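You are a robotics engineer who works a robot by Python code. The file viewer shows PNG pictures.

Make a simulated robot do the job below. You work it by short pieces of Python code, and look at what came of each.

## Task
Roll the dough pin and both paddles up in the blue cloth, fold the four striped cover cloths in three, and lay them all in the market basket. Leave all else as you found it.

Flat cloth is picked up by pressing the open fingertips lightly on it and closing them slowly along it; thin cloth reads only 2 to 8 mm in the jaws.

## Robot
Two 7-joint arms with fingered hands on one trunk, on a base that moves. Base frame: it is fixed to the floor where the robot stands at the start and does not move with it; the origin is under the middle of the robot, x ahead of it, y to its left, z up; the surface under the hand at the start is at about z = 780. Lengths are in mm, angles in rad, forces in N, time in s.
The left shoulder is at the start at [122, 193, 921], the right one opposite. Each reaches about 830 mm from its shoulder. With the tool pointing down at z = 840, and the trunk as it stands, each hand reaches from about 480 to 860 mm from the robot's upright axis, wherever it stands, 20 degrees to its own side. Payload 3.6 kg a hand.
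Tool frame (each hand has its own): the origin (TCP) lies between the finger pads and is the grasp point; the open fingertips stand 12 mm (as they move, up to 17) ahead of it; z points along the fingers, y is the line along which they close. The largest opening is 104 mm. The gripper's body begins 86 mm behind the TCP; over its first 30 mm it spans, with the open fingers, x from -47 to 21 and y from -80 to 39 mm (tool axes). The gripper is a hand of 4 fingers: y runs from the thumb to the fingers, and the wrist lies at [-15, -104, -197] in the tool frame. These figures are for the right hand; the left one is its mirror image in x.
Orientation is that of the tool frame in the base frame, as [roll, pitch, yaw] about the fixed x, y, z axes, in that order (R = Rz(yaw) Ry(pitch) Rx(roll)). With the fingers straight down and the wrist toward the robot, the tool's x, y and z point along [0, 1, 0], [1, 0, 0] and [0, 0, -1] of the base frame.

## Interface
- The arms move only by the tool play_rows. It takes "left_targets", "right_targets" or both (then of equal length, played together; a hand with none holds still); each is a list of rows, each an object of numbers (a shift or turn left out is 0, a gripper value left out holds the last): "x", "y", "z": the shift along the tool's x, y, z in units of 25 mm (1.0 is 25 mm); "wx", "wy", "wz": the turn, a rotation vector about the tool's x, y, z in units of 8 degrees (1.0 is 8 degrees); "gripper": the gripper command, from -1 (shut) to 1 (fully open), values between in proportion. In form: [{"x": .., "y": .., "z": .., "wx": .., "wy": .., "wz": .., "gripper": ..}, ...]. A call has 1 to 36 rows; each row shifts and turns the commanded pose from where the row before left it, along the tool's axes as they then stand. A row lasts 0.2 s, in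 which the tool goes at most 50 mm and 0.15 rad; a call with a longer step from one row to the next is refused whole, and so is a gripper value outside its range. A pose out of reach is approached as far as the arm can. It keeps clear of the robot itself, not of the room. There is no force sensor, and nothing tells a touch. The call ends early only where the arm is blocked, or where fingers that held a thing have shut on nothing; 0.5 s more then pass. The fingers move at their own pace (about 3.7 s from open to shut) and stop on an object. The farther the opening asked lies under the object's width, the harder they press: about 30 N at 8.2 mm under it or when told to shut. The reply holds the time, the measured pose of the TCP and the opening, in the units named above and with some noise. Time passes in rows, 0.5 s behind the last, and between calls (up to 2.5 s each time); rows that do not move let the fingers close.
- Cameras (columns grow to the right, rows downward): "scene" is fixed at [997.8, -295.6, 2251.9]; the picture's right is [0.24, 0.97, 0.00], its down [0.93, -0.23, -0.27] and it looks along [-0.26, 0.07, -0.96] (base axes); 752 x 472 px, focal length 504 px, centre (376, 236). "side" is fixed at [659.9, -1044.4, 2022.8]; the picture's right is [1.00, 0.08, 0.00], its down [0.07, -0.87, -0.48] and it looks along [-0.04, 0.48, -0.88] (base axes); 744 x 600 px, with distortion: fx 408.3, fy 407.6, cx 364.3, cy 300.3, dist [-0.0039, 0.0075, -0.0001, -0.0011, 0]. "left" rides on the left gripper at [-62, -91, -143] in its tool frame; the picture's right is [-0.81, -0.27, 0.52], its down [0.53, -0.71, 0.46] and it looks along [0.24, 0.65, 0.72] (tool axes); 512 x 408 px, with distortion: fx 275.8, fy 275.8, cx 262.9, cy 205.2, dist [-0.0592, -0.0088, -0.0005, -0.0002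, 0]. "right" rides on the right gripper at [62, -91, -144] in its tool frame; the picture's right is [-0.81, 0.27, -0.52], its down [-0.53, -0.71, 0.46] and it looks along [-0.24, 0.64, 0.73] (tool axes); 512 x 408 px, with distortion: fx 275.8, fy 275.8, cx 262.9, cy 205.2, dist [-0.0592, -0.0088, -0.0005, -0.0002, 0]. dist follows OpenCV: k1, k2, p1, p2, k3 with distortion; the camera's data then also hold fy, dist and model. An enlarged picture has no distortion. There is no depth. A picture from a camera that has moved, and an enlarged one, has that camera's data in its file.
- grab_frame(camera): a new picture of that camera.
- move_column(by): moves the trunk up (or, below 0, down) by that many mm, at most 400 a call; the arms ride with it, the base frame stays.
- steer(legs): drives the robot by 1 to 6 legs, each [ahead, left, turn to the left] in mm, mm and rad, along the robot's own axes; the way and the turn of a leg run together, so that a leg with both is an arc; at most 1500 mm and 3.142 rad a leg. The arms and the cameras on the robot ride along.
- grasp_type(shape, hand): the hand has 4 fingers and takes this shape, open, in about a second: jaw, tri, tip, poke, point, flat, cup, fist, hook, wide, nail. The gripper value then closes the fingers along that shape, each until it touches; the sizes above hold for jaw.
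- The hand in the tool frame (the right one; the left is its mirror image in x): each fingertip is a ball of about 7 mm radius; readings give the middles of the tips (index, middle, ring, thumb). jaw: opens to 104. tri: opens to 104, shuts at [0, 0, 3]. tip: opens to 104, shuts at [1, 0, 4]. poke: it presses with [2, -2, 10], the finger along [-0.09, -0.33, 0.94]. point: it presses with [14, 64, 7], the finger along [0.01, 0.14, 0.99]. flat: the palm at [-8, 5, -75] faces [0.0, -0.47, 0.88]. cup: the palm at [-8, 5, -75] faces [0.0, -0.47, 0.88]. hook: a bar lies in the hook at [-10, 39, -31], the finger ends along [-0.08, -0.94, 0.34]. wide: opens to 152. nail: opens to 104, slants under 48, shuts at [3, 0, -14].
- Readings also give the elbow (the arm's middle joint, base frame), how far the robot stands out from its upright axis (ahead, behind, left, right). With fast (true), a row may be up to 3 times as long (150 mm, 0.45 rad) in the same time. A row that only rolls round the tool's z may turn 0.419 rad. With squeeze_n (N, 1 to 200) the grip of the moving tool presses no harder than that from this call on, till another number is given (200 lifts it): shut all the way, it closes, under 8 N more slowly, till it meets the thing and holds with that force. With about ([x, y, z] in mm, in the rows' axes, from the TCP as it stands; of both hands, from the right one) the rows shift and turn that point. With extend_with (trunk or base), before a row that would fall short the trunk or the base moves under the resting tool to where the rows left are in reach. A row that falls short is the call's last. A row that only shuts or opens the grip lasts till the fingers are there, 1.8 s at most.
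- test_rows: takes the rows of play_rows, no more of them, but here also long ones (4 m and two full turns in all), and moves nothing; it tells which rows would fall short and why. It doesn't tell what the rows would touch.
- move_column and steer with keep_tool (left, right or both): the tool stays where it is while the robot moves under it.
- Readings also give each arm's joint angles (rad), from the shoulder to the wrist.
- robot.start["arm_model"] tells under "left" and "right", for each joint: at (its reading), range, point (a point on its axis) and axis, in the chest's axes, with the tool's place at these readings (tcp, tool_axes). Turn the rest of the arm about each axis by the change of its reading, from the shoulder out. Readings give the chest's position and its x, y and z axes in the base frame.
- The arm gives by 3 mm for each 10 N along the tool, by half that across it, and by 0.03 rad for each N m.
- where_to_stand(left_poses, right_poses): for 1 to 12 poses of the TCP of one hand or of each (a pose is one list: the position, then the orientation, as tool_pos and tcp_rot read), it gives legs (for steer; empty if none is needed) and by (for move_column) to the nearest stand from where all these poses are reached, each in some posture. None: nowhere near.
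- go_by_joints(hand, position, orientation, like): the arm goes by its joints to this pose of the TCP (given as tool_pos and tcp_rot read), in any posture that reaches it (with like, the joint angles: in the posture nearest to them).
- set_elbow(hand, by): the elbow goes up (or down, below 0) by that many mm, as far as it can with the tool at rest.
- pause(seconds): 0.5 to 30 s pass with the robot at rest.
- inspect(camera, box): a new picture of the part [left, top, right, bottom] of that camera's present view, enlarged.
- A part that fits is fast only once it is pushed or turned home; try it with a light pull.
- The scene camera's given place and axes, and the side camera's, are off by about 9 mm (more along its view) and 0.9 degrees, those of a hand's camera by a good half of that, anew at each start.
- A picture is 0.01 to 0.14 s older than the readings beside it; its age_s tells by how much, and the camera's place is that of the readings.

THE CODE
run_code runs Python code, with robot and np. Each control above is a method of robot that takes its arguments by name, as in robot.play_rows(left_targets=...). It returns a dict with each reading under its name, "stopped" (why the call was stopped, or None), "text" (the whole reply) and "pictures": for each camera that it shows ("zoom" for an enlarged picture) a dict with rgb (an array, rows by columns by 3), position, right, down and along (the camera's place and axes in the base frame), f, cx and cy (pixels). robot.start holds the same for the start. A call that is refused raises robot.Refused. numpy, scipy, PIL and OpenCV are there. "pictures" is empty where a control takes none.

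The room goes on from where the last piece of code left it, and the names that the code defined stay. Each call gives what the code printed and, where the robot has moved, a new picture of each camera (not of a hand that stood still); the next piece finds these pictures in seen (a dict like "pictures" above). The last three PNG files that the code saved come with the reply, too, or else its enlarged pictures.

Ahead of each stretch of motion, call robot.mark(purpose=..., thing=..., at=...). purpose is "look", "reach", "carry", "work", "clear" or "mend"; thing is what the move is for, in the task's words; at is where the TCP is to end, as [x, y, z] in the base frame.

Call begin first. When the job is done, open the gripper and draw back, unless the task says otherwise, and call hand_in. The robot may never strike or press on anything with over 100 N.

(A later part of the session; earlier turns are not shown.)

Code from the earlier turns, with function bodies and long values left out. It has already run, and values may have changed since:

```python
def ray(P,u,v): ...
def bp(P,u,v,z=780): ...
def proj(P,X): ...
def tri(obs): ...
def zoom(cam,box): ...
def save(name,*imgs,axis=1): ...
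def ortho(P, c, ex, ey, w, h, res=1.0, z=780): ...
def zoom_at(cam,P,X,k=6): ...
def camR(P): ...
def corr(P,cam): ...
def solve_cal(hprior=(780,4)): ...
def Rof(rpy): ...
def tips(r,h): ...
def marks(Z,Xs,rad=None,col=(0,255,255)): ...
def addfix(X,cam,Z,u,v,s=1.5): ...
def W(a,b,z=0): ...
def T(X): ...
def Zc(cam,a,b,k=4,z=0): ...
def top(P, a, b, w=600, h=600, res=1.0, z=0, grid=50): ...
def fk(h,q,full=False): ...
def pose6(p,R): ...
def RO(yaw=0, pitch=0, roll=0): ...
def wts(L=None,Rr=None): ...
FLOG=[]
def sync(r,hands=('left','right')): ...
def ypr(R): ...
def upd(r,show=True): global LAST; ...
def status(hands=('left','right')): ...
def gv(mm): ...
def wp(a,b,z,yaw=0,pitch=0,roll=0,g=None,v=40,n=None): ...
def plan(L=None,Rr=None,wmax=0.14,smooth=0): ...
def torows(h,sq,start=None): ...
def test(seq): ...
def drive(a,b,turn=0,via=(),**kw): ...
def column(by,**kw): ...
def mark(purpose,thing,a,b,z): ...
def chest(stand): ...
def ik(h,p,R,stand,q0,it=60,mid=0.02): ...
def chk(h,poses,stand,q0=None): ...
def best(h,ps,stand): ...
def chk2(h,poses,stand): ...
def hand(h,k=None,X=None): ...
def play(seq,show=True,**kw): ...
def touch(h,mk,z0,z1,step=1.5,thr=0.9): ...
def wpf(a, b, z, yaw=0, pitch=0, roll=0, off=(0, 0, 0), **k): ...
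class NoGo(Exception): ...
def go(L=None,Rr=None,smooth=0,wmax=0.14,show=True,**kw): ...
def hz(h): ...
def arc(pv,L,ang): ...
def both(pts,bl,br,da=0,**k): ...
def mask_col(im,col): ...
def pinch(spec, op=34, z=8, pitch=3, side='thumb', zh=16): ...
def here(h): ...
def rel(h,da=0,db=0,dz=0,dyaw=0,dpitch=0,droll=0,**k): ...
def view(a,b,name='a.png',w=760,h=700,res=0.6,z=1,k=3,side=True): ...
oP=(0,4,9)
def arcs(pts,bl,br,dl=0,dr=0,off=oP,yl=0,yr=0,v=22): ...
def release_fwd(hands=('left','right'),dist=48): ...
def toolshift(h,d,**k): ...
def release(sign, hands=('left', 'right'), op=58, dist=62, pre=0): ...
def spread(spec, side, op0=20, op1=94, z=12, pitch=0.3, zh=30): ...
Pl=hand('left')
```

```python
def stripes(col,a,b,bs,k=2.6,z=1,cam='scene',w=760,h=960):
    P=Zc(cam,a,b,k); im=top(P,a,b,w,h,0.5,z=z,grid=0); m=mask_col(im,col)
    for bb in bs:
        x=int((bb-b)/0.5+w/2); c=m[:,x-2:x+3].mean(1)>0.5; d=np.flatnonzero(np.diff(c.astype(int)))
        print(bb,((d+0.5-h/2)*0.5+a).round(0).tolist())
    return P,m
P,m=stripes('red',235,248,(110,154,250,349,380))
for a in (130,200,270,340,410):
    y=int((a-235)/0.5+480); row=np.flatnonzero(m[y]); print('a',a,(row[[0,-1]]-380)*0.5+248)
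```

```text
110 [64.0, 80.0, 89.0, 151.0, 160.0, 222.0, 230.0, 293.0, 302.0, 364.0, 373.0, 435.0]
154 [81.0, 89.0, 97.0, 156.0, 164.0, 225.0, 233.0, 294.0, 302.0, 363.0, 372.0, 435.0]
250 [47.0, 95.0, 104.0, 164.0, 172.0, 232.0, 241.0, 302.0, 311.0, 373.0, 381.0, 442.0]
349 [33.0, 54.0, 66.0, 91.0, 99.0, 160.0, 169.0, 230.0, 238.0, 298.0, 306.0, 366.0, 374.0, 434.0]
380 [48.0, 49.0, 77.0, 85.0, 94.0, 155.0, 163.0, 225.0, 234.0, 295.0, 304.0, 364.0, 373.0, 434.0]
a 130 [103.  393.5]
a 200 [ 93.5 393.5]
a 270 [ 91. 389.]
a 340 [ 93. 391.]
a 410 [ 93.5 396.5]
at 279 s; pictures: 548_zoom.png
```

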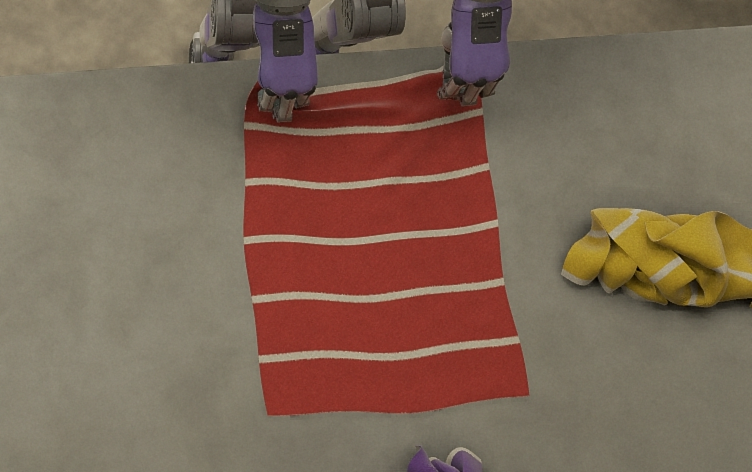

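```python
mark('work','red striped cloth',248,342,19)
pts=[(85,56,-3),(116,76,-11),(152,82,-19),(188,74,-27),(218,53,-33),(237,26,-37,16),(243,11,-38,9)]
L=[];Rr=[]
for i,p in enumerate(pts):
    s=(i+1)/len(pts); v=p[3] if len(p)>3 else 22
    L.append(wpf(p[0]+3*s,349-7*s,p[1],0,p[2],off=oP,v=v)); Rr.append(wpf(p[0],154-9*s,p[1],0,p[2],off=oP,v=v))
r=go(L,Rr,smooth=1)
save('a.png',hand('right'),hand('left'))
view(270,245,'b.png',w=700,h=700,res=0.55,k=2.6)
```

```text
STOPPED: stopped in row 1 (left hand): the held thing left the tool; the commanded pose is now the measured one
: [[0.8916, -0.1616, -0.4231], [0.1784, 0.984, 0.0], [0.4163, -0.0755, 0.9061]]
stopped in row 1 (left hand): the held thing left the tool; the commanded pose is now the measured one
t 279.5 axis [-287.6  270.3] turn -0.5 chest [-241.4  268.7  431. ] bow 25.0 [-435.0, 102.0]
  left [ 71.7 348.2  43.6] ypr [0.1 0.7 0.1] err [0. 0. 0.] open 0.0 tipz [38.8 42.4 42.8 46.2] elbow [-29. 651. 264.] q [1.32, 0.75, -1.66, 2.38, 0.16, -1.62, 1.66]
  right [ 70.5 154.1  43.3] ypr [0.1 0.9 0.2] err [0. 0. 0.] open 1.2 tipz [42.2 39.6 43.6 46.2] elbow [ -40. -145.  301.] q [1.47, 0.86, -1.83, 2.41, 0.17, -1.49, 1.72]
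Traceback (most recent call last):
  File "code88", line 7, in <module>
    r=go(L,Rr,smooth=1)
  File "code35", line 8, in go
    if r.get('stopped') or 'short' in r['text']: raise NoGo()
                                                 ^^^^^^^^^^^^
NoGo
at 280 s; pictures: scene, right, left, side
```

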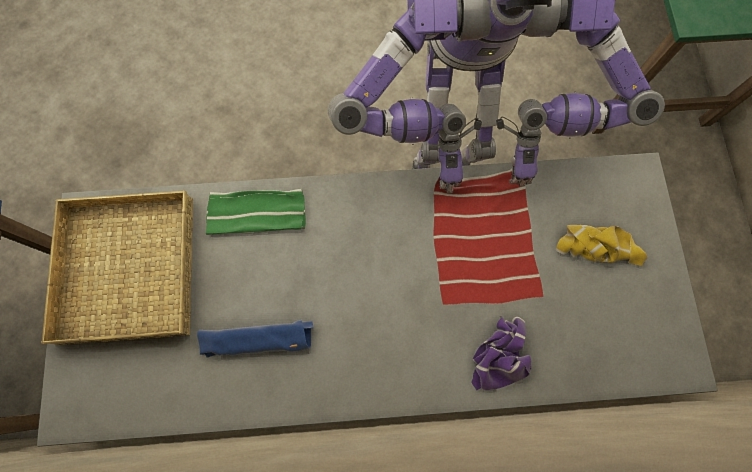

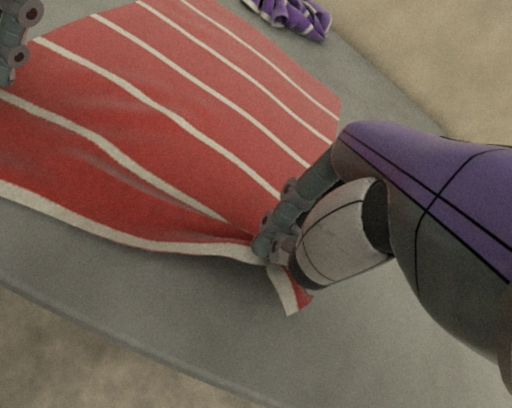

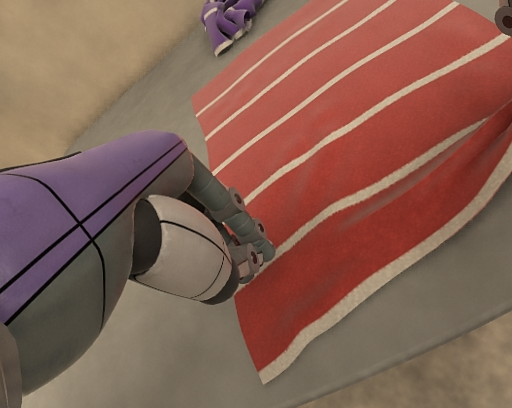

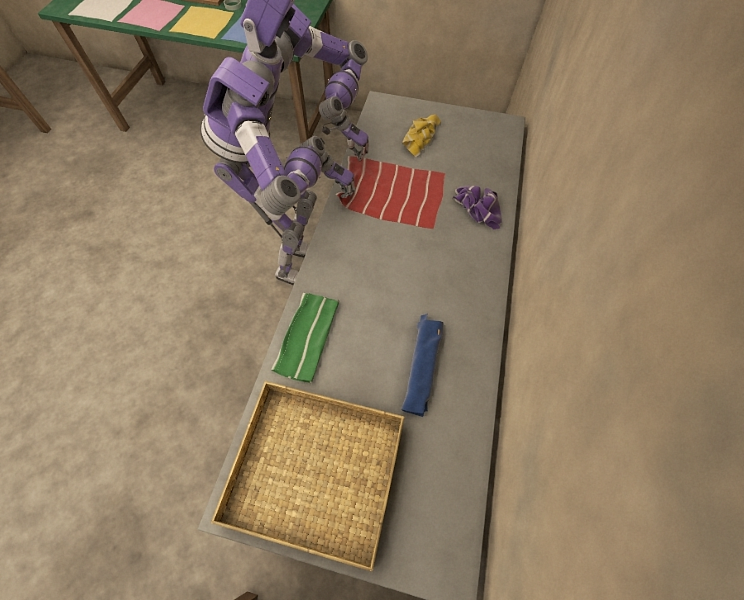

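```python
Pl=hand('left');Pr=hand('right')
save('a.png',top(Pl,50,335,600,400,0.3,z=1,grid=25),top(Pr,50,335,600,400,0.3,z=1,grid=25))
view(70,300,'b.png',w=800,h=500,res=0.3,k=5)
for h,s,o,t in FLOG[-24:]:
    print(h,o,t.round(1).tolist())
```

```text
left 94.8 [[-6.5, 46.2, 5.3], [11.0, 50.5, 4.0], [28.2, 50.4, 1.1], [-0.4, -41.0, 5.7]]
right 95.1 [[5.6, 52.7, 3.8], [-11.3, 55.9, 4.6], [-27.8, 52.4, -0.3], [0.2, -54.8, 3.0]]
left 45.5 [[-5.6, 30.3, 4.1], [11.2, 28.6, 3.5], [28.2, 29.6, 1.4], [0.7, -30.5, 2.9]]
right 48.4 [[6.5, 29.6, 4.5], [-10.8, 29.8, 3.7], [-26.8, 30.0, -0.5], [0.1, -30.7, 3.4]]
left 39.4 [[-5.5, 27.1, 4.3], [11.0, 27.0, 4.8], [28.4, 28.0, 0.3], [0.3, -28.2, 2.5]]
right 40.0 [[6.5, 26.4, 4.8], [-10.9, 26.9, 4.0], [-26.7, 28.3, 0.2], [0.0, -27.7, 2.9]]
left 35.7 [[-6.8, 24.0, 3.8], [11.3, 23.9, 3.6], [27.9, 25.3, 0.5], [-0.2, -25.0, 2.3]]
right 34.5 [[5.9, 23.0, 4.0], [-11.1, 24.0, 4.4], [-26.8, 24.9, 0.1], [0.4, -23.6, 2.7]]
left 33.9 [[-6.8, 24.0, 3.8], [11.3, 23.9, 3.6], [27.9, 25.3, 0.5], [0.8, -23.8, 2.9]]
right 33.6 [[5.9, 23.0, 4.0], [-11.1, 24.0, 4.4], [-26.8, 24.9, 0.1], [0.4, -23.6, 2.7]]
left 0.0 [[-7.3, 1.8, 3.1], [11.0, 3.5, 5.7], [28.0, 0.0, -0.6], [1.3, 7.6, 0.0]]
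right 0.9 [[7.3, 5.5, 3.2], [-10.9, 8.1, 2.6], [-28.8, 2.9, 1.7], [-0.1, 5.8, -4.1]]
left 0.0 [[-7.4, 2.6, 3.8], [11.8, 2.8, 3.8], [27.6, 4.3, 0.0], [1.4, 3.9, -2.1]]
right 1.2 [[7.0, 3.3, 1.2], [-10.5, 10.3, 3.8], [-27.2, -2.2, -0.4], [-0.1, 6.1, -2.8]]
left 32.8 [[-6.5, 23.7, 4.1], [11.8, 23.6, 4.6], [27.8, 23.5, -0.1], [0.1, -25.1, 2.9]]
right 1.2 [[7.0, 3.3, 1.2], [-10.5, 10.3, 3.8], [-27.2, -2.2, -0.4], [-0.1, 6.1, -2.8]]
left 33.9 [[-6.5, 23.7, 4.1], [11.8, 23.6, 4.6], [27.8, 23.5, -0.1], [0.1, -25.1, 2.9]]
right 1.2 [[7.0, 3.3, 1.2], [-10.5, 10.3, 3.8], [-27.2, -2.2, -0.4], [-0.1, 6.1, -2.8]]
left 2.9 [[-4.7, 8.0, 4.0], [11.3, 4.0, 1.2], [28.7, 2.7, 0.5], [-1.0, 3.2, -3.0]]
right 1.2 [[7.0, 3.3, 1.2], [-10.5, 10.3, 3.8], [-27.2, -2.2, -0.4], [-0.1, 6.1, -2.8]]
left 0.0 [[-6.6, 7.9, 4.1], [11.3, 0.2, -0.2], [27.9, 1.7, 1.2], [-0.2, 6.0, -2.5]]
right 1.2 [[7.0, 3.3, 1.2], [-10.5, 10.3, 3.8], [-27.2, -2.2, -0.4], [-0.1, 6.1, -2.8]]
left 0.0 [[-6.6, 7.9, 4.9], [10.6, -0.6, 1.2], [27.7, 2.8, 0.9], [-0.2, 6.0, -2.5]]
right 1.2 [[7.0, 3.3, 1.2], [-10.5, 10.3, 3.8], [-27.2, -2.2, -0.4], [-0.1, 6.1, -2.8]]
at 280 s; pictures: a.png, b.png
```

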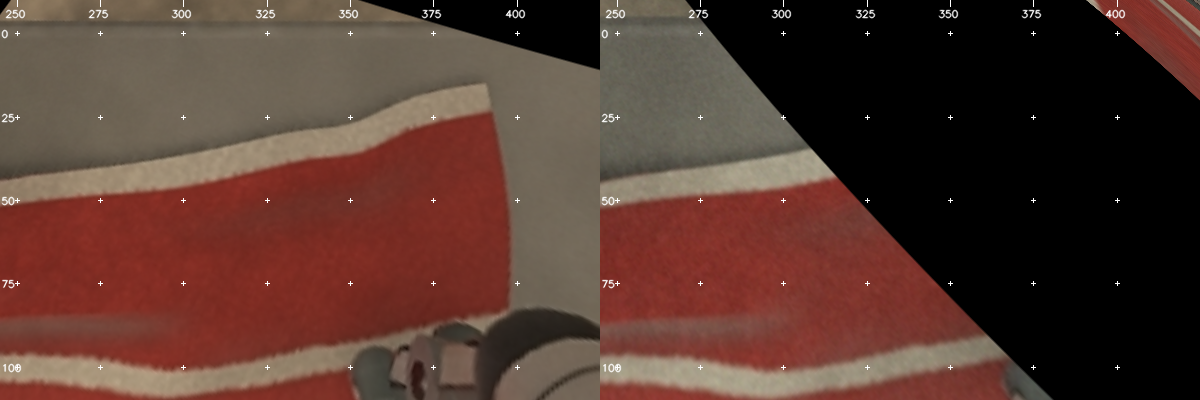

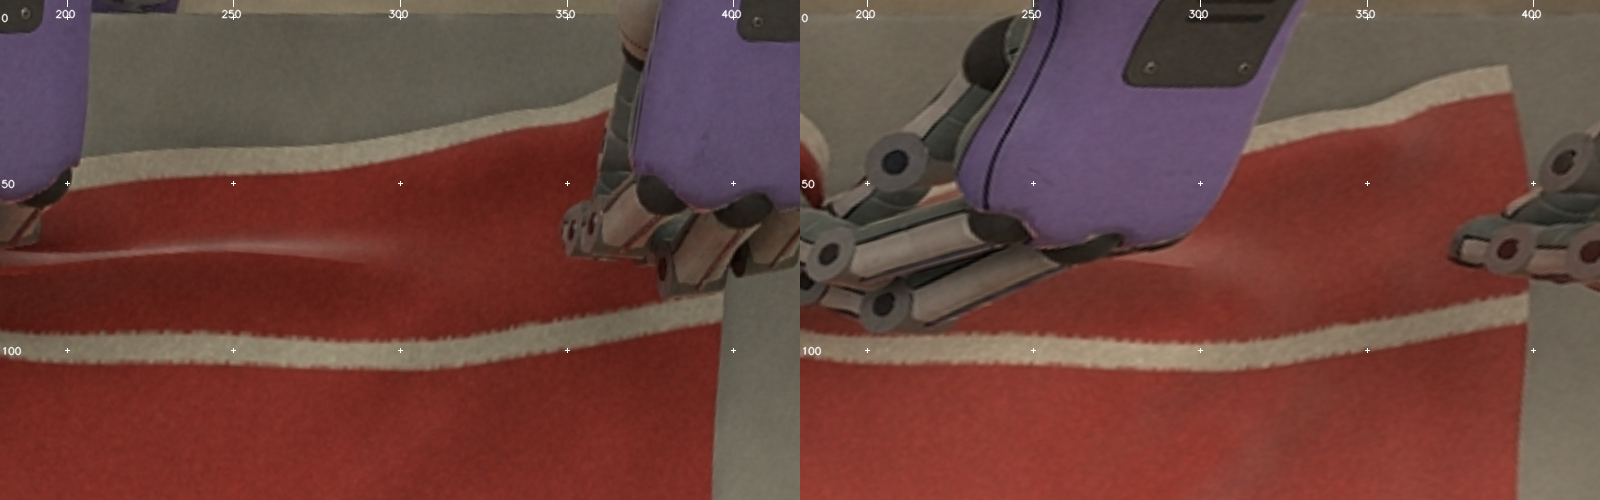

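```python
mark('mend','red striped cloth',73,351,9)
r=go([wp(52,348,26,6,3.5,g=46,n=9)],None)
r=pinch({'left':(27.0,346,6)},op=46,z=7.5,pitch=3.5,side='thumb')
r=go([wp(76,349,24,2,2,v=8),wp(82,349,43,0,1,v=12)],None)
print(r['left_fingertips'])
save('a.png',hz('right'),hz('left'))
```

```text
t 281.7 axis [-287.6  270.3] turn -0.5 chest [-241.9  268.6  431. ] bow 25.0 [-435.0, 102.0]
  left [ 51.3 348.4  26. ] ypr [6.  3.7 0.2] err [-0.7  0.4  0. ] open 46.1 tipz [23.7 23.8 28.  20.5] elbow [-41. 638. 238.] q [1.22, 0.7, -1.71, 2.37, -0.0, -1.74, 1.76]
t 283.2 axis [-287.6  270.3] turn -0.5 chest [-242.4  268.6  431.2] bow 25.0 [-435.0, 102.0]
  left [ 49.9 347.9  12.2] ypr [ 5.9  3.2 -0.2] err [-0.5 -0.5  4.7] open 46.1 tipz [ 9.7  9.6 13.8  7. ] elbow [-43. 639. 236.] q [1.21, 0.7, -1.74, 2.33, -0.02, -1.7, 1.78]
t 286.2 axis [-287.6  270.3] turn -0.5 chest [-242.1  268.7  431.1] bow 25.0 [-435.0, 102.0]
  left [ 72.3 350.2   9.9] ypr [ 5.9  3.6 -0.1] err [ 0.1 -0.6  1.4] open 4.3 tipz [ 7.6  8.7 10.2 11.3] elbow [-39. 640. 241.] q [1.23, 0.71, -1.7, 2.28, 0.01, -1.64, 1.76]
left [[-6.2, 9.3, 2.9], [12.0, 6.6, 1.6], [27.9, 6.1, 0.0], [1.5, 0.3, -1.4]]
t 287.7 axis [-287.6  270.3] turn -0.5 chest [-241.9  268.7  431.1] bow 25.0 [-435.0, 102.0]
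  left [ 81.6 348.9  43.5] ypr [-0.   0.9  0.2] err [-0.4 -0.1  0.5] open 3.2 tipz [40.1 42.  43.8 43.2] elbow [-26. 652. 268.] q [1.34, 0.76, -1.66, 2.35, 0.18, -1.59, 1.65]
[[-7.0, 10.3, 3.5], [12.0, 6.6, 1.6], [27.8, 5.4, -0.1], [0.5, 0.7, 0.3]]
at 288 s; pictures: scene, left, side, a.png
```

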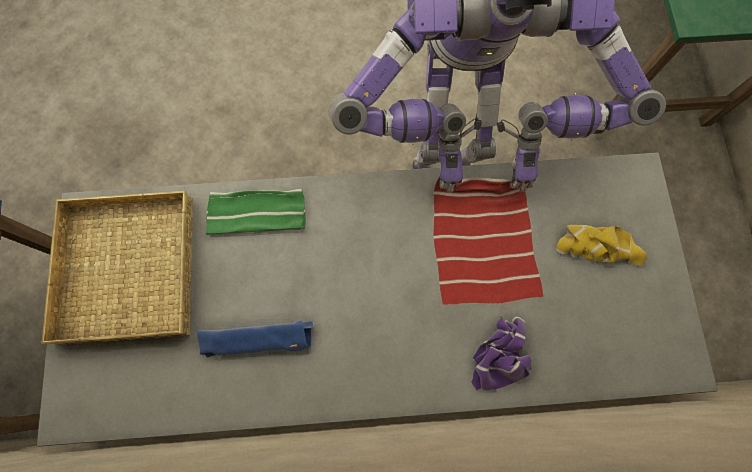

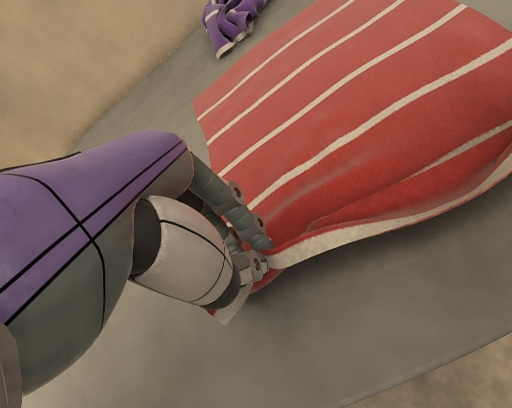

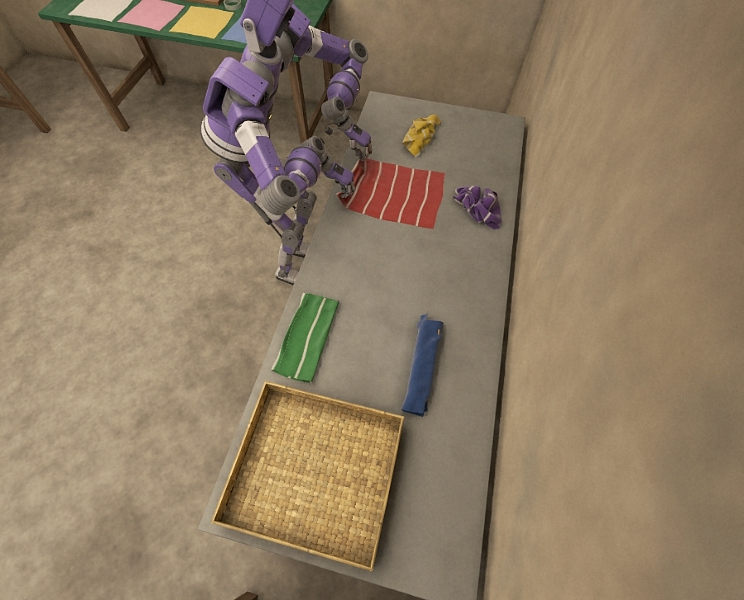

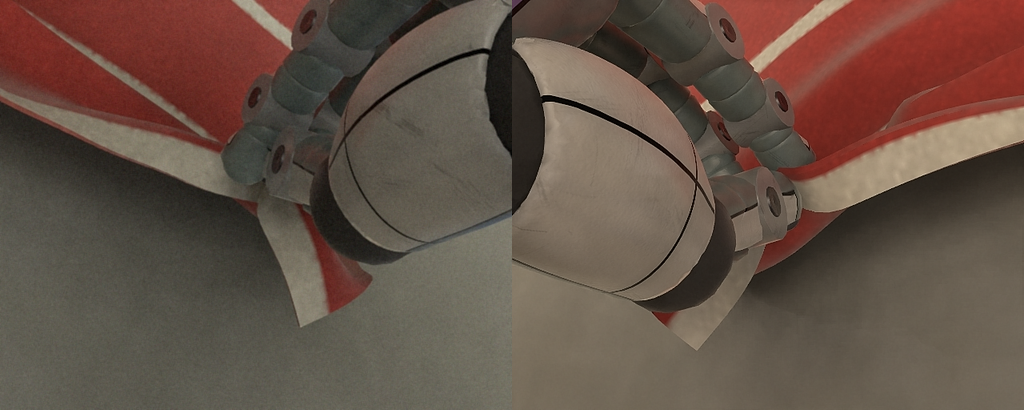

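```python
mark('work','red striped cloth',240,343,19)
pts=[(90,58,-4),(118,74,-11),(152,79,-19),(188,72,-27),(218,52,-33),(237,26,-37,16),(243,11,-38,9)]
dl=[8,4,0,-3,-6,-8,-8]; dz=[-5,-7,-8,-7,-4,-1,0]
L=[];Rr=[]
for i,p in enumerate(pts):
    s=(i+1)/len(pts); v=p[3] if len(p)>3 else 20
    L.append(wpf(p[0]+dl[i],349-7*s,p[1]+dz[i],0,p[2],off=oP,v=v)); Rr.append(wpf(p[0],154-8*s,p[1],0,p[2],off=oP,v=v))
r=go(L,Rr,smooth=1)
view(270,245,'b.png',w=700,h=700,res=0.55,k=2.6)
```

```text
t 291.3 axis [-287.6  270.3] turn -0.5 chest [-242.   268.7  431.3] bow 25.0 [-435.0, 102.0]
  left [237.  342.   21.1] ypr [ -0.2 -37.6  -0. ] err [-0.4 -0.   0.5] open 3.2 tipz [12.  15.8 17.9 20.4] elbow [ 55. 537. 297.] q [1.56, 0.35, -1.39, 1.13, 1.19, -1.42, 0.78]
  right [244.9 145.5  20.5] ypr [ -0.1 -37.8  -0.2] err [-0.5 -0.5 -0.1] open 1.2 tipz [17.5 11.2 22.2 19. ] elbow [ 53. -25. 321.] q [1.66, 0.41, -1.56, 1.09, 1.35, -1.32, 0.69]
at 291 s; pictures: scene, right, left, side, b.png
```

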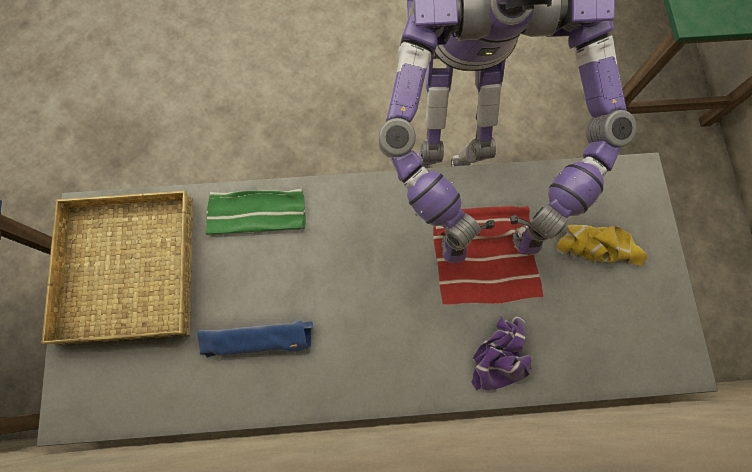

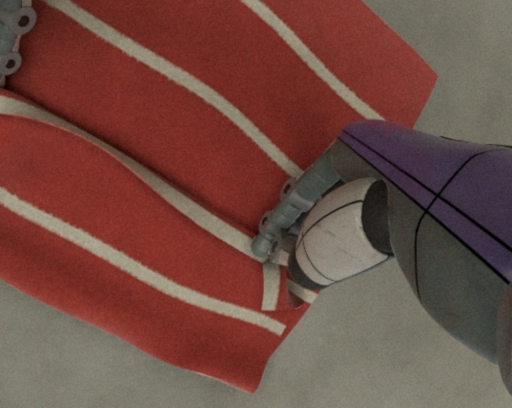

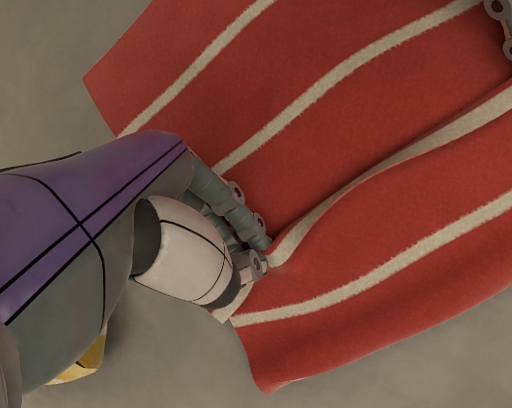

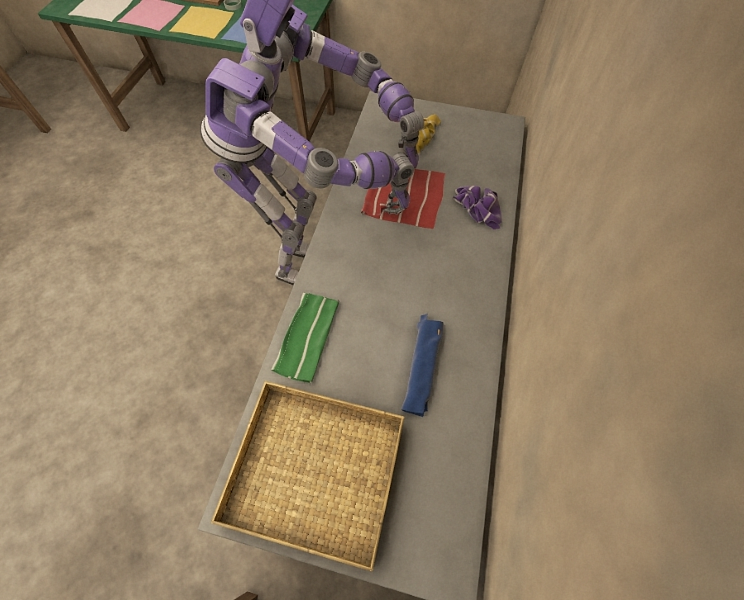

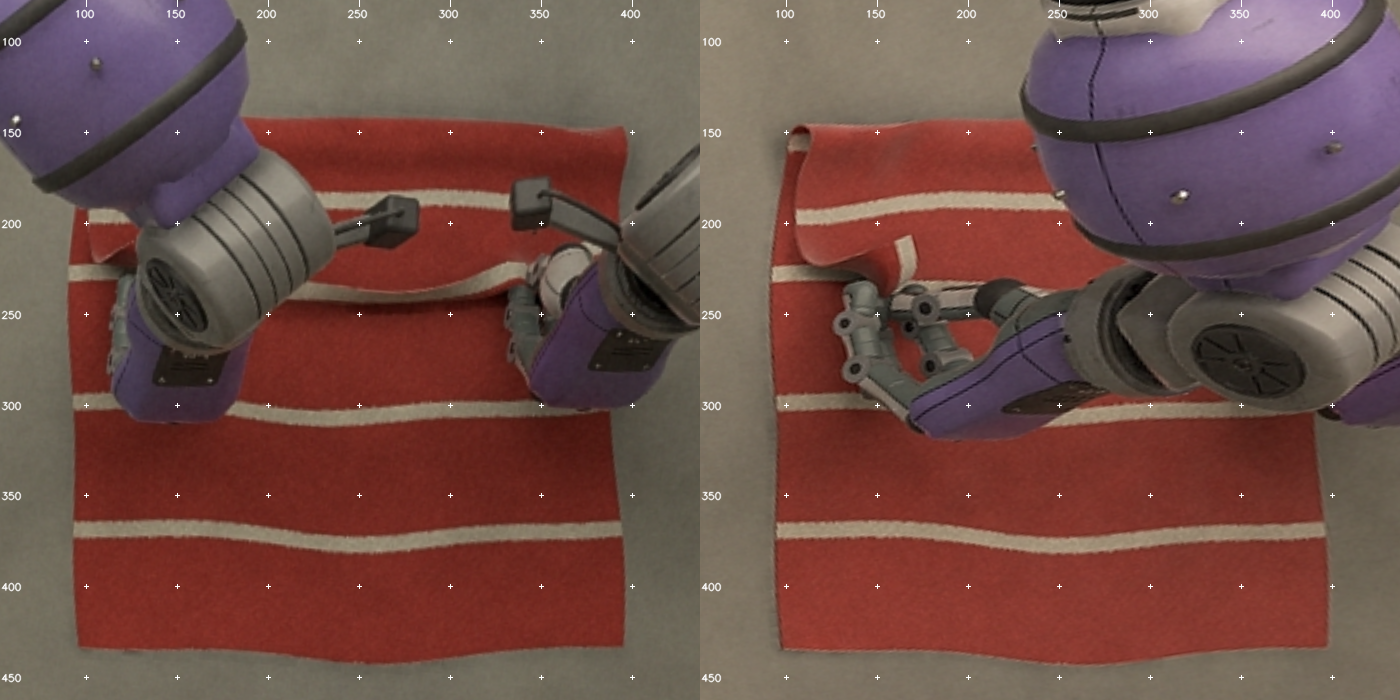

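```python
def skim(h,a,b,sign=1,dist=52,op=30,z=18,yaw=0):
    # a: where the pinch (oP) is to lie. The inner tip (thumb for sign=1) stays while opening, then skims outward
    p0=here(h)[1][1]
    w=[wpf(a,b,z-7,yaw,p0/2,off=oP,v=8),wpf(a,b,z-8.5,yaw,-2*sign,off=oP,v=8)]
    c=a-4+sign*(op/2+4)
    w+=[wp(c,b,z,yaw,0,g=(6,op),n=6),wp(c+sign*dist,b,z-0.5,yaw,0,v=10)]
    return w
mark('work','red striped cloth',325,342,18)
L=skim('left',252,342);Rr=skim('right',259,146)
L.append(wp(345,342,55,0,2,g=46,v=20));Rr.append(wp(350,146,55,0,2,g=46,v=20))
r=go(L,Rr)
view(270,245,'b.png',w=700,h=700,res=0.55,k=2.6)
Pl=hand('left');Pr=hand('right')
save('a.png',top(Pr,270,190,600,500,0.4,z=4,grid=25),top(Pl,270,300,600,500,0.4,z=4,grid=25))
```

```text
t 296.9 axis [-287.6  270.3] turn -0.5 chest [-241.9  268.7  431. ] bow 25.0 [-435.0, 102.0]
  left [343.8 341.8  55.5] ypr [-0.   1.8 -0. ] err [-1.2 -0.2  0.5] open 44.9 tipz [52.7 52.3 56.6 52. ] elbow [ 46. 572. 302.] q [1.57, 0.46, -1.45, 1.4, 0.58, -1.07, 1.15]
  right [348.6 146.1  55.3] ypr [0.1 1.9 0.1] err [-1.4  0.1  0.3] open 44.1 tipz [52.4 52.1 56.3 51.5] elbow [ 40. -63. 332.] q [1.69, 0.54, -1.64, 1.39, 0.69, -0.93, 1.17]
at 297 s; pictures: scene, right, left, side, b.png, a.png
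```

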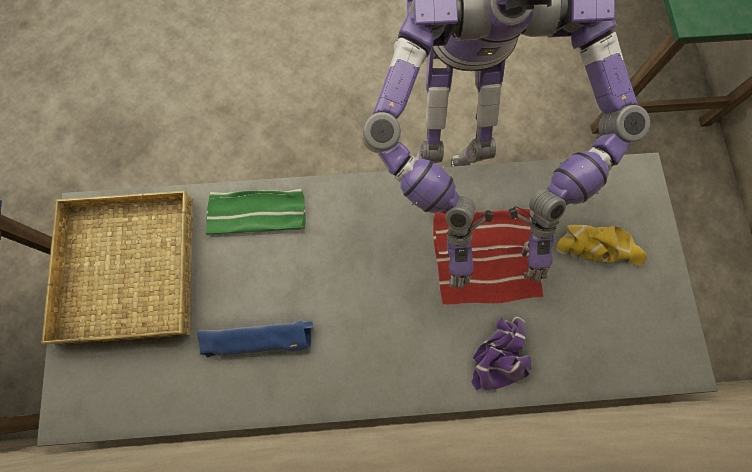

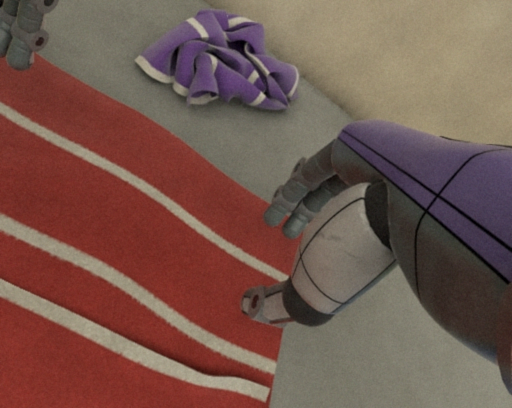

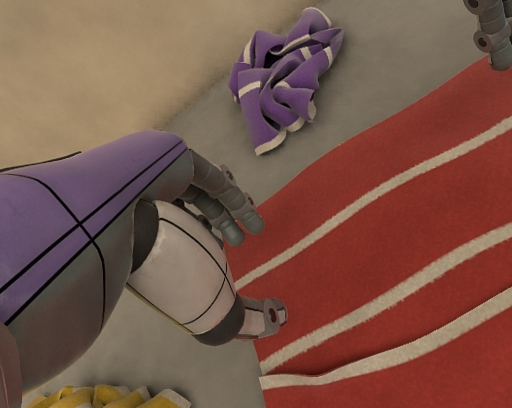

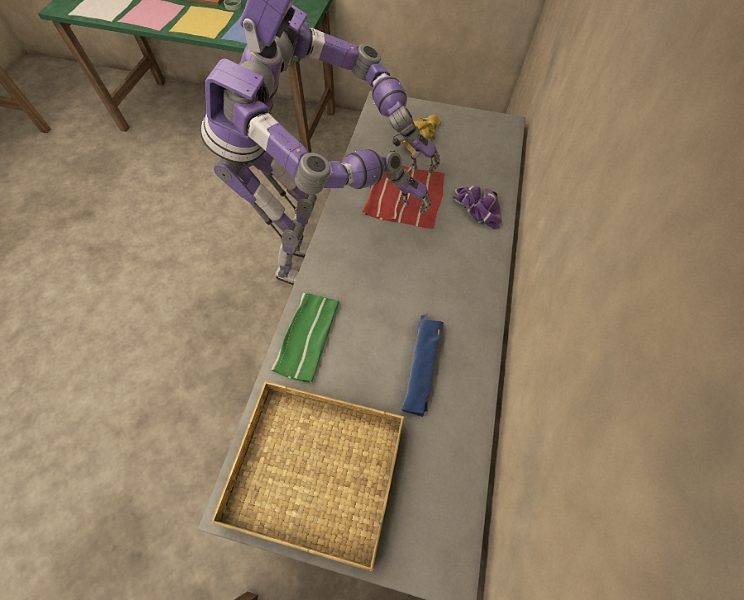

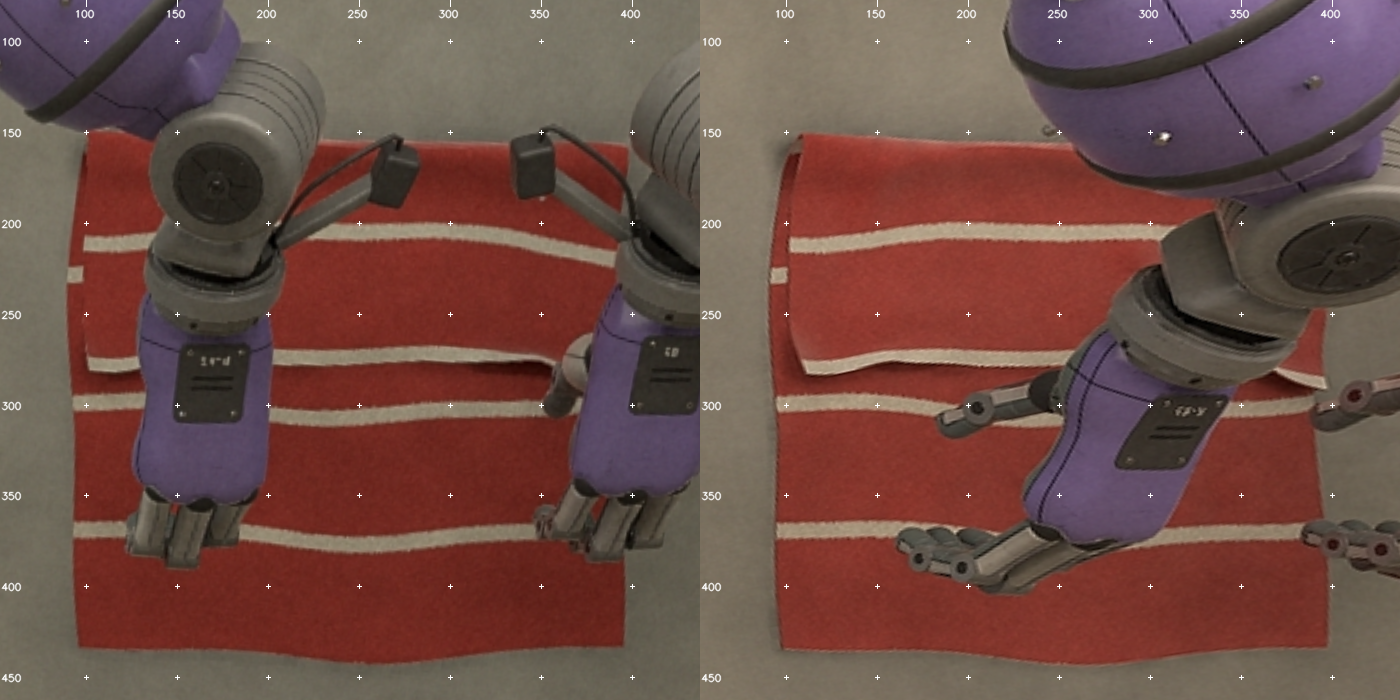

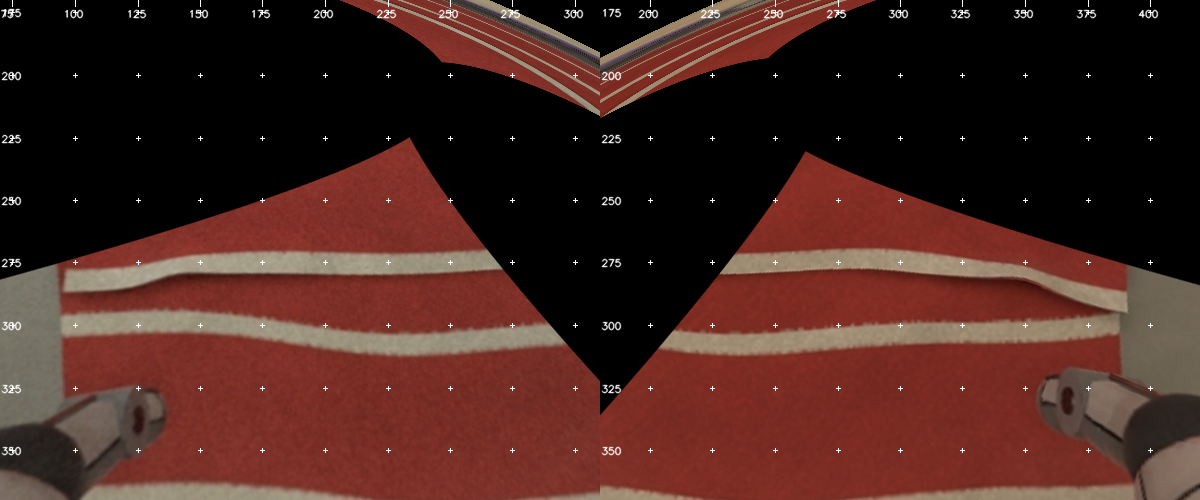

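```python
mark('reach','red striped cloth',411,342,8)
r=go([wp(411,342,28,0,2,g=46,v=25)],[wp(411,146,28,0,2,g=46,v=25)],show=False)
r=pinch({'left':(435.5,342,0),'right':(435,146,0)},op=46,z=7.5,pitch=2,side='fingers')
mark('work','red striped cloth',212,342,20)
r=go([rel('left',da=-3,dz=22,v=8)],[rel('right',da=-3,dz=22,v=8)])
save('a.png',hz('right'),hz('left'))
view(290,245,'b.png',w=700,h=700,res=0.55,k=2.6)
```

```text
t 299.4 axis [-287.6  270.3] turn -0.5 chest [-243.4  268.7  431. ] bow 24.9 [-435.0, 102.0]
  left [410.9 341.3  11.5] ypr [-0.1  1.8 -0.2] err [-1.1 -0.7  4. ] open 45.5 tipz [ 8.8  8.3 12.4  7.5] elbow [ 63. 493. 293.] q [1.57, 0.21, -1.45, 0.79, 0.71, -0.78, 0.9]
  right [410.  146.2  11.9] ypr [0.1 1.8 0.1] err [-1.5  0.2  4.4] open 44.9 tipz [ 8.9  8.6 12.9  8.5] elbow [ 58.  11. 308.] q [1.63, 0.29, -1.6, 0.83, 0.85, -0.7, 0.89]
t 302.5 axis [-287.6  270.3] turn -0.5 chest [-242.7  268.9  431.5] bow 24.9 [-435.0, 102.0]
  left [389.  341.7  10.6] ypr [-0.   2.1 -0.1] err [-1.  -0.3  2.1] open 5.8 tipz [ 7.5 10.6 10.8 10.6] elbow [ 55. 520. 288.] q [1.54, 0.3, -1.46, 0.99, 0.62, -0.86, 1.02]
  right [388.6 145.4  10.8] ypr [ 0.1  2.  -0. ] err [-0.9 -0.6  2.3] open 4.3 tipz [ 7.7  9.6  9.7 12.5] elbow [ 51. -16. 311.] q [1.63, 0.38, -1.64, 1.02, 0.76, -0.75, 1.04]
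left [[-6.8, 12.9, 3.6], [10.0, 2.9, 0.1], [28.7, 6.2, 0.0], [-3.4, -0.1, 0.0]]
right [[11.5, 9.5, 3.4], [-10.9, 7.8, 1.5], [-27.8, 6.3, 1.3], [2.0, 2.1, -1.6]]
t 303.7 axis [-287.6  270.3] turn -0.5 chest [-241.7  268.7  430.6] bow 25.1 [-435.0, 102.0]
  left [386.1 341.6  31.1] ypr [-0.   1.9  0. ] err [-0.9 -0.4  0.6] open 2.0 tipz [26.7 30.5 31.2 31.4] elbow [ 58. 533. 299.] q [1.58, 0.34, -1.48, 1.08, 0.64, -0.91, 1.05]
  right [385.1 146.2  31.1] ypr [0.1 1.9 0.1] err [-1.4  0.2  0.6] open 2.6 tipz [27.4 28.6 29.9 32.2] elbow [ 51. -28. 320.] q [1.66, 0.42, -1.63, 1.11, 0.76, -0.81, 1.05]
at 304 s; pictures: scene, right, left, side, a.png, b.png
```

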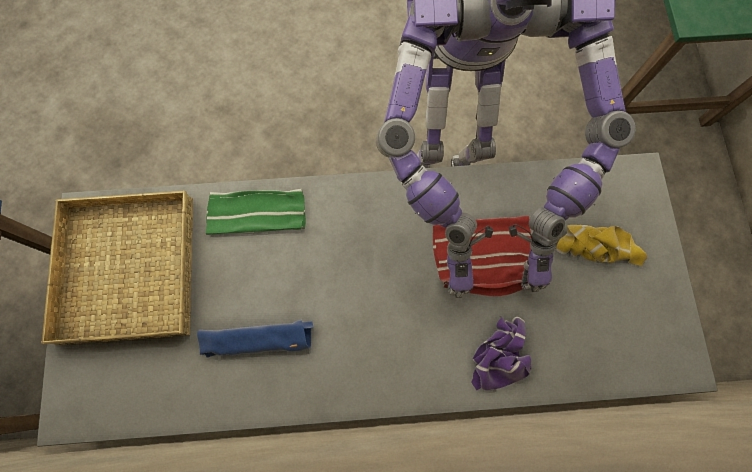

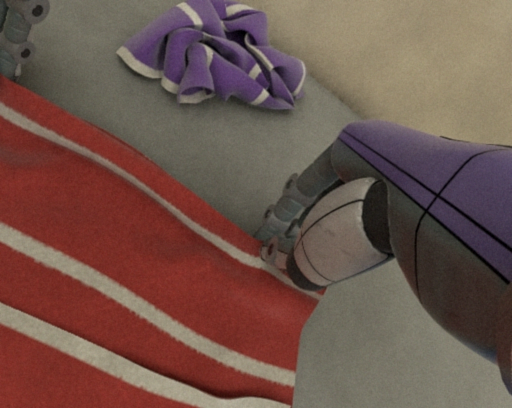

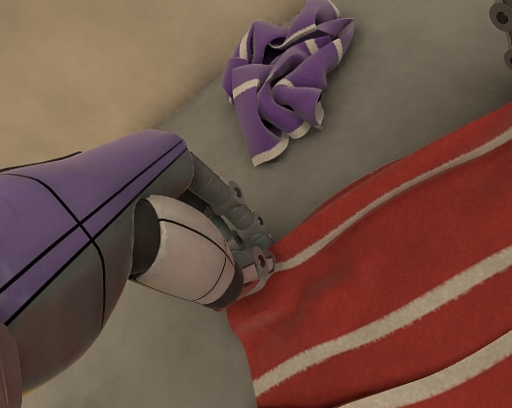

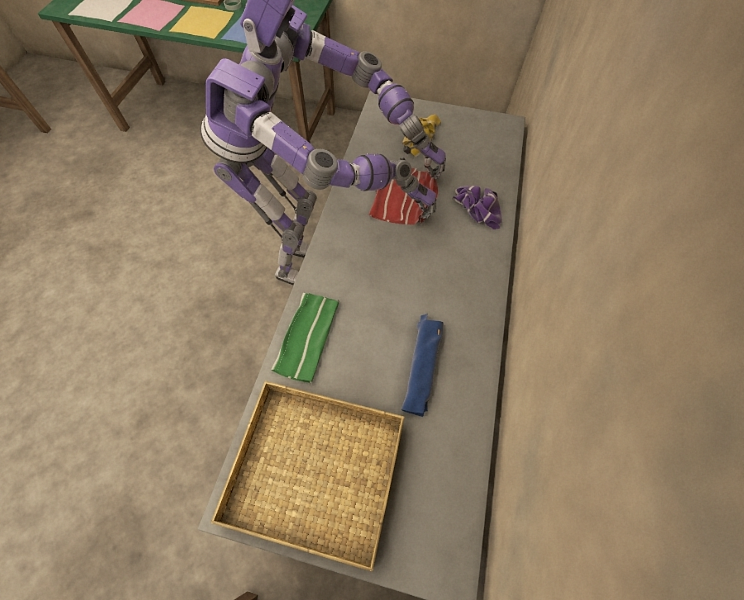

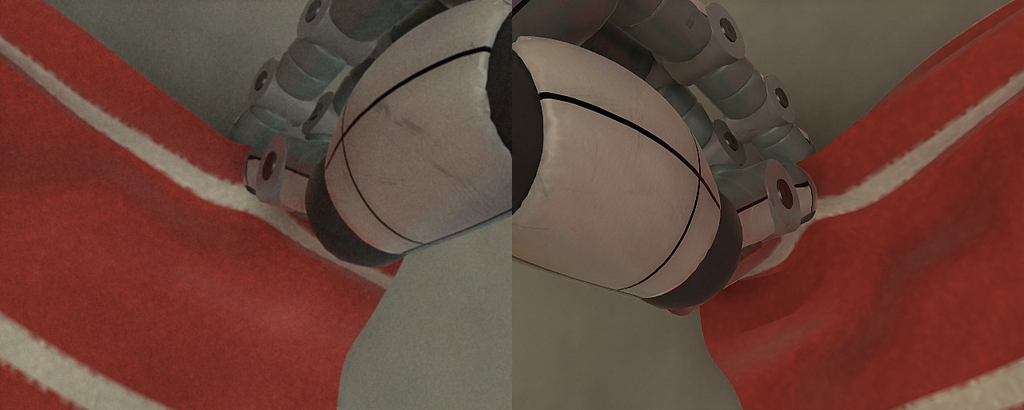

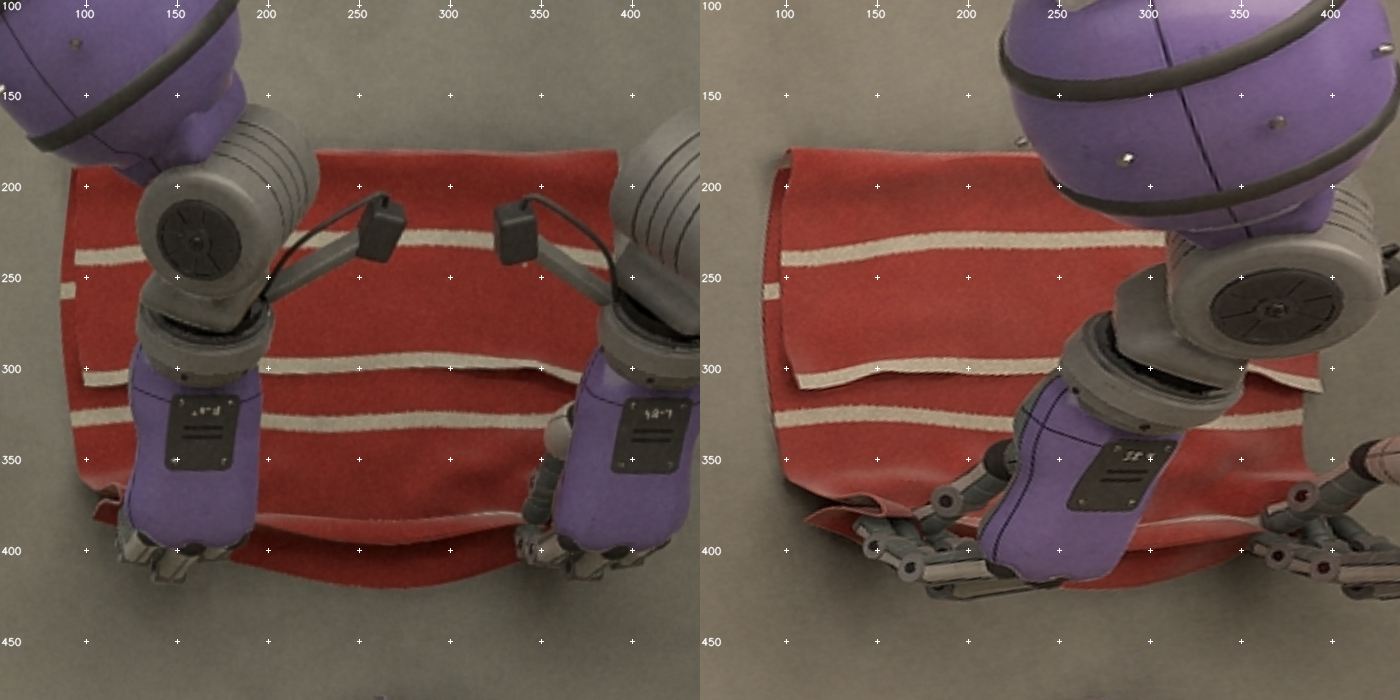

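```python
mark('work','red striped cloth',246,340,21)
pts=[(378,42,5),(354,57,9),(322,62,13),(292,55,15),(268,38,13,16),(252,14,8,10)]
L=[wpf(p[0],342-3*(i+1)/6,p[1],0,p[2],off=oP,v=p[3] if len(p)>3 else 18) for i,p in enumerate(pts)]
Rr=[wpf(p[0],146-4*(i+1)/6,p[1],0,p[2],off=oP,v=p[3] if len(p)>3 else 18) for i,p in enumerate(pts)]
r=go(L,Rr,smooth=1)
view(260,245,'b.png',w=700,h=500,res=0.55,k=3.2)
```

```text
t 306.7 axis [-287.6  270.3] turn -0.5 chest [-241.9  268.8  430.9] bow 25.0 [-435.0, 102.0]
  left [246.4 339.2  23.1] ypr [0.1 8.  0.3] err [-0.4  0.2  0.7] open 1.7 tipz [19.9 22.7 23.6 23.4] elbow [  6. 613. 269.] q [1.41, 0.61, -1.54, 1.82, 0.22, -1.23, 1.48]
  right [245.8 142.3  23.4] ypr [-0.   8.1  0.1] err [-1.   0.3  1. ] open 2.6 tipz [20.8 21.8 22.6 24.9] elbow [ -10. -115.  300.] q [1.51, 0.74, -1.66, 1.85, 0.25, -1.1, 1.52]
at 307 s; pictures: scene, right, left, side, b.png
```

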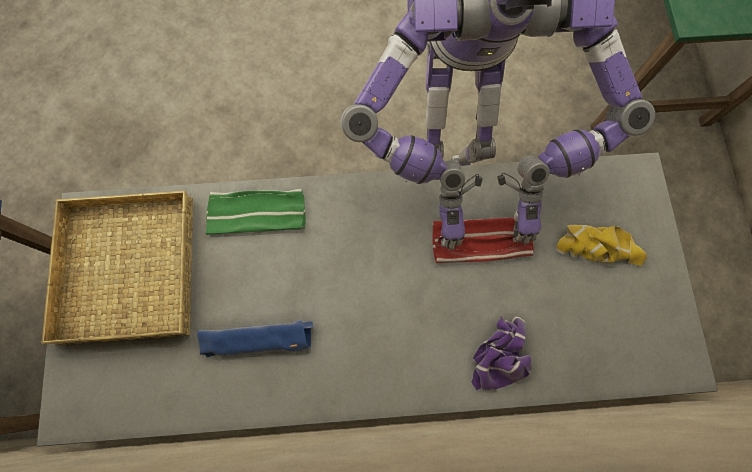

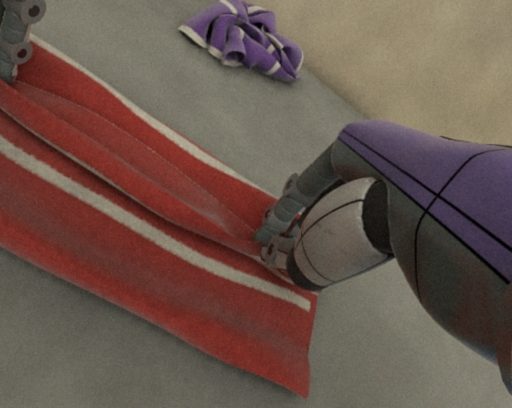

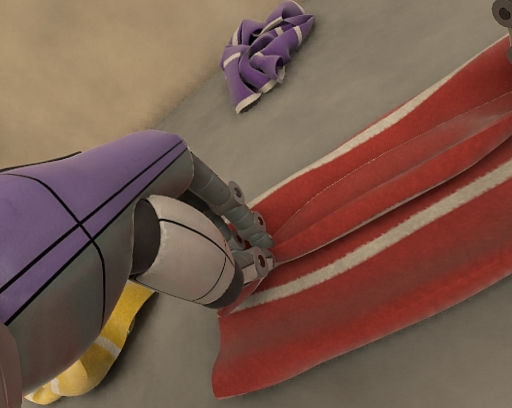

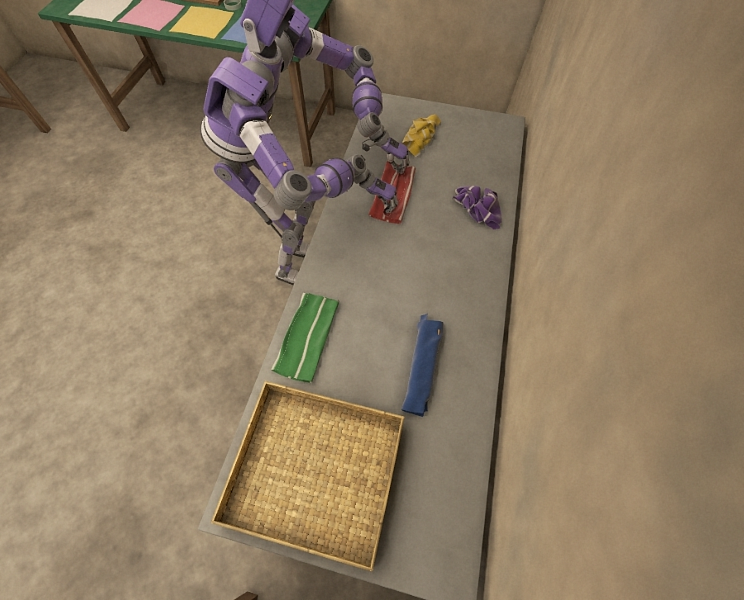

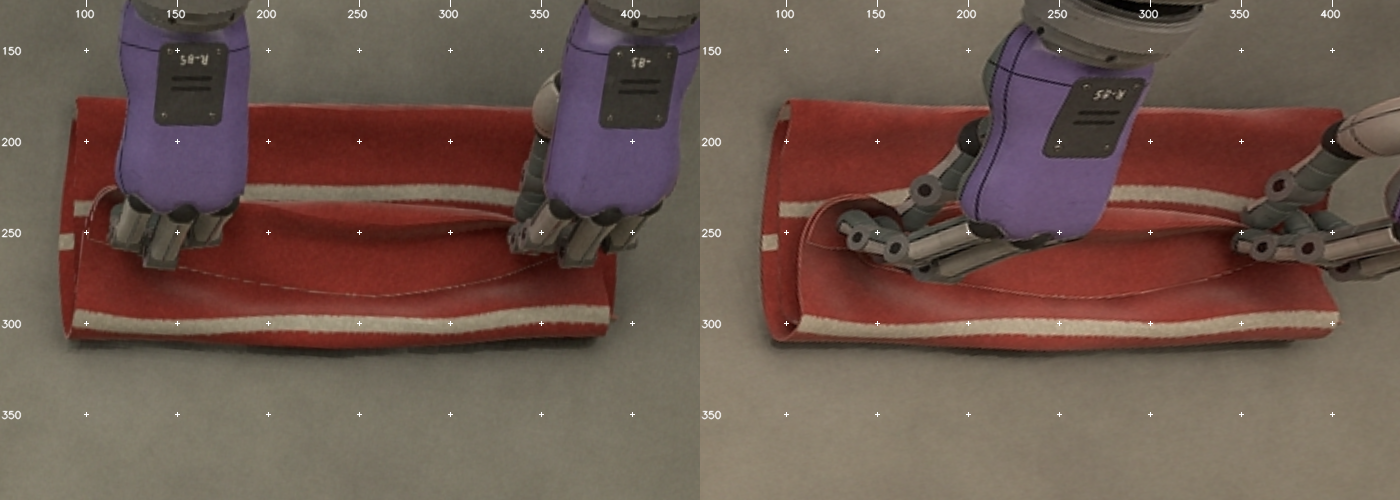

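```python
mark('work','red striped cloth',165,339,20)
L=skim('left',262,339,sign=-1,dist=72,op=34,z=20.5)[1:];Rr=skim('right',262,142,sign=-1,dist=72,op=34,z=20.5)[1:]
L.append(wp(150,339,60,0,0,v=20));Rr.append(wp(150,142,60,0,0,v=20))
r=go(L,Rr)
view(260,245,'b.png',w=700,h=500,res=0.55,k=3.2)
```

```text
t 311.0 axis [-287.6  270.3] turn -0.5 chest [-241.9  268.7  431.1] bow 25.0 [-435.0, 102.0]
  left [150.  338.7  60.5] ypr [0.3 0.2 0.2] err [-0.  -0.3  0.5] open 32.5 tipz [57.6 56.7 60.1 57.8] elbow [ -5. 637. 280.] q [1.42, 0.7, -1.53, 2.17, 0.36, -1.5, 1.52]
  right [149.1 142.3  60. ] ypr [-0.  -0.   0.1] err [-0.9  0.3  0. ] open 31.9 tipz [56.4 56.6 59.3 57.5] elbow [ -28. -146.  321.] q [1.55, 0.87, -1.68, 2.21, 0.4, -1.33, 1.54]
at 311 s; pictures: scene, right, left, side, b.png
```

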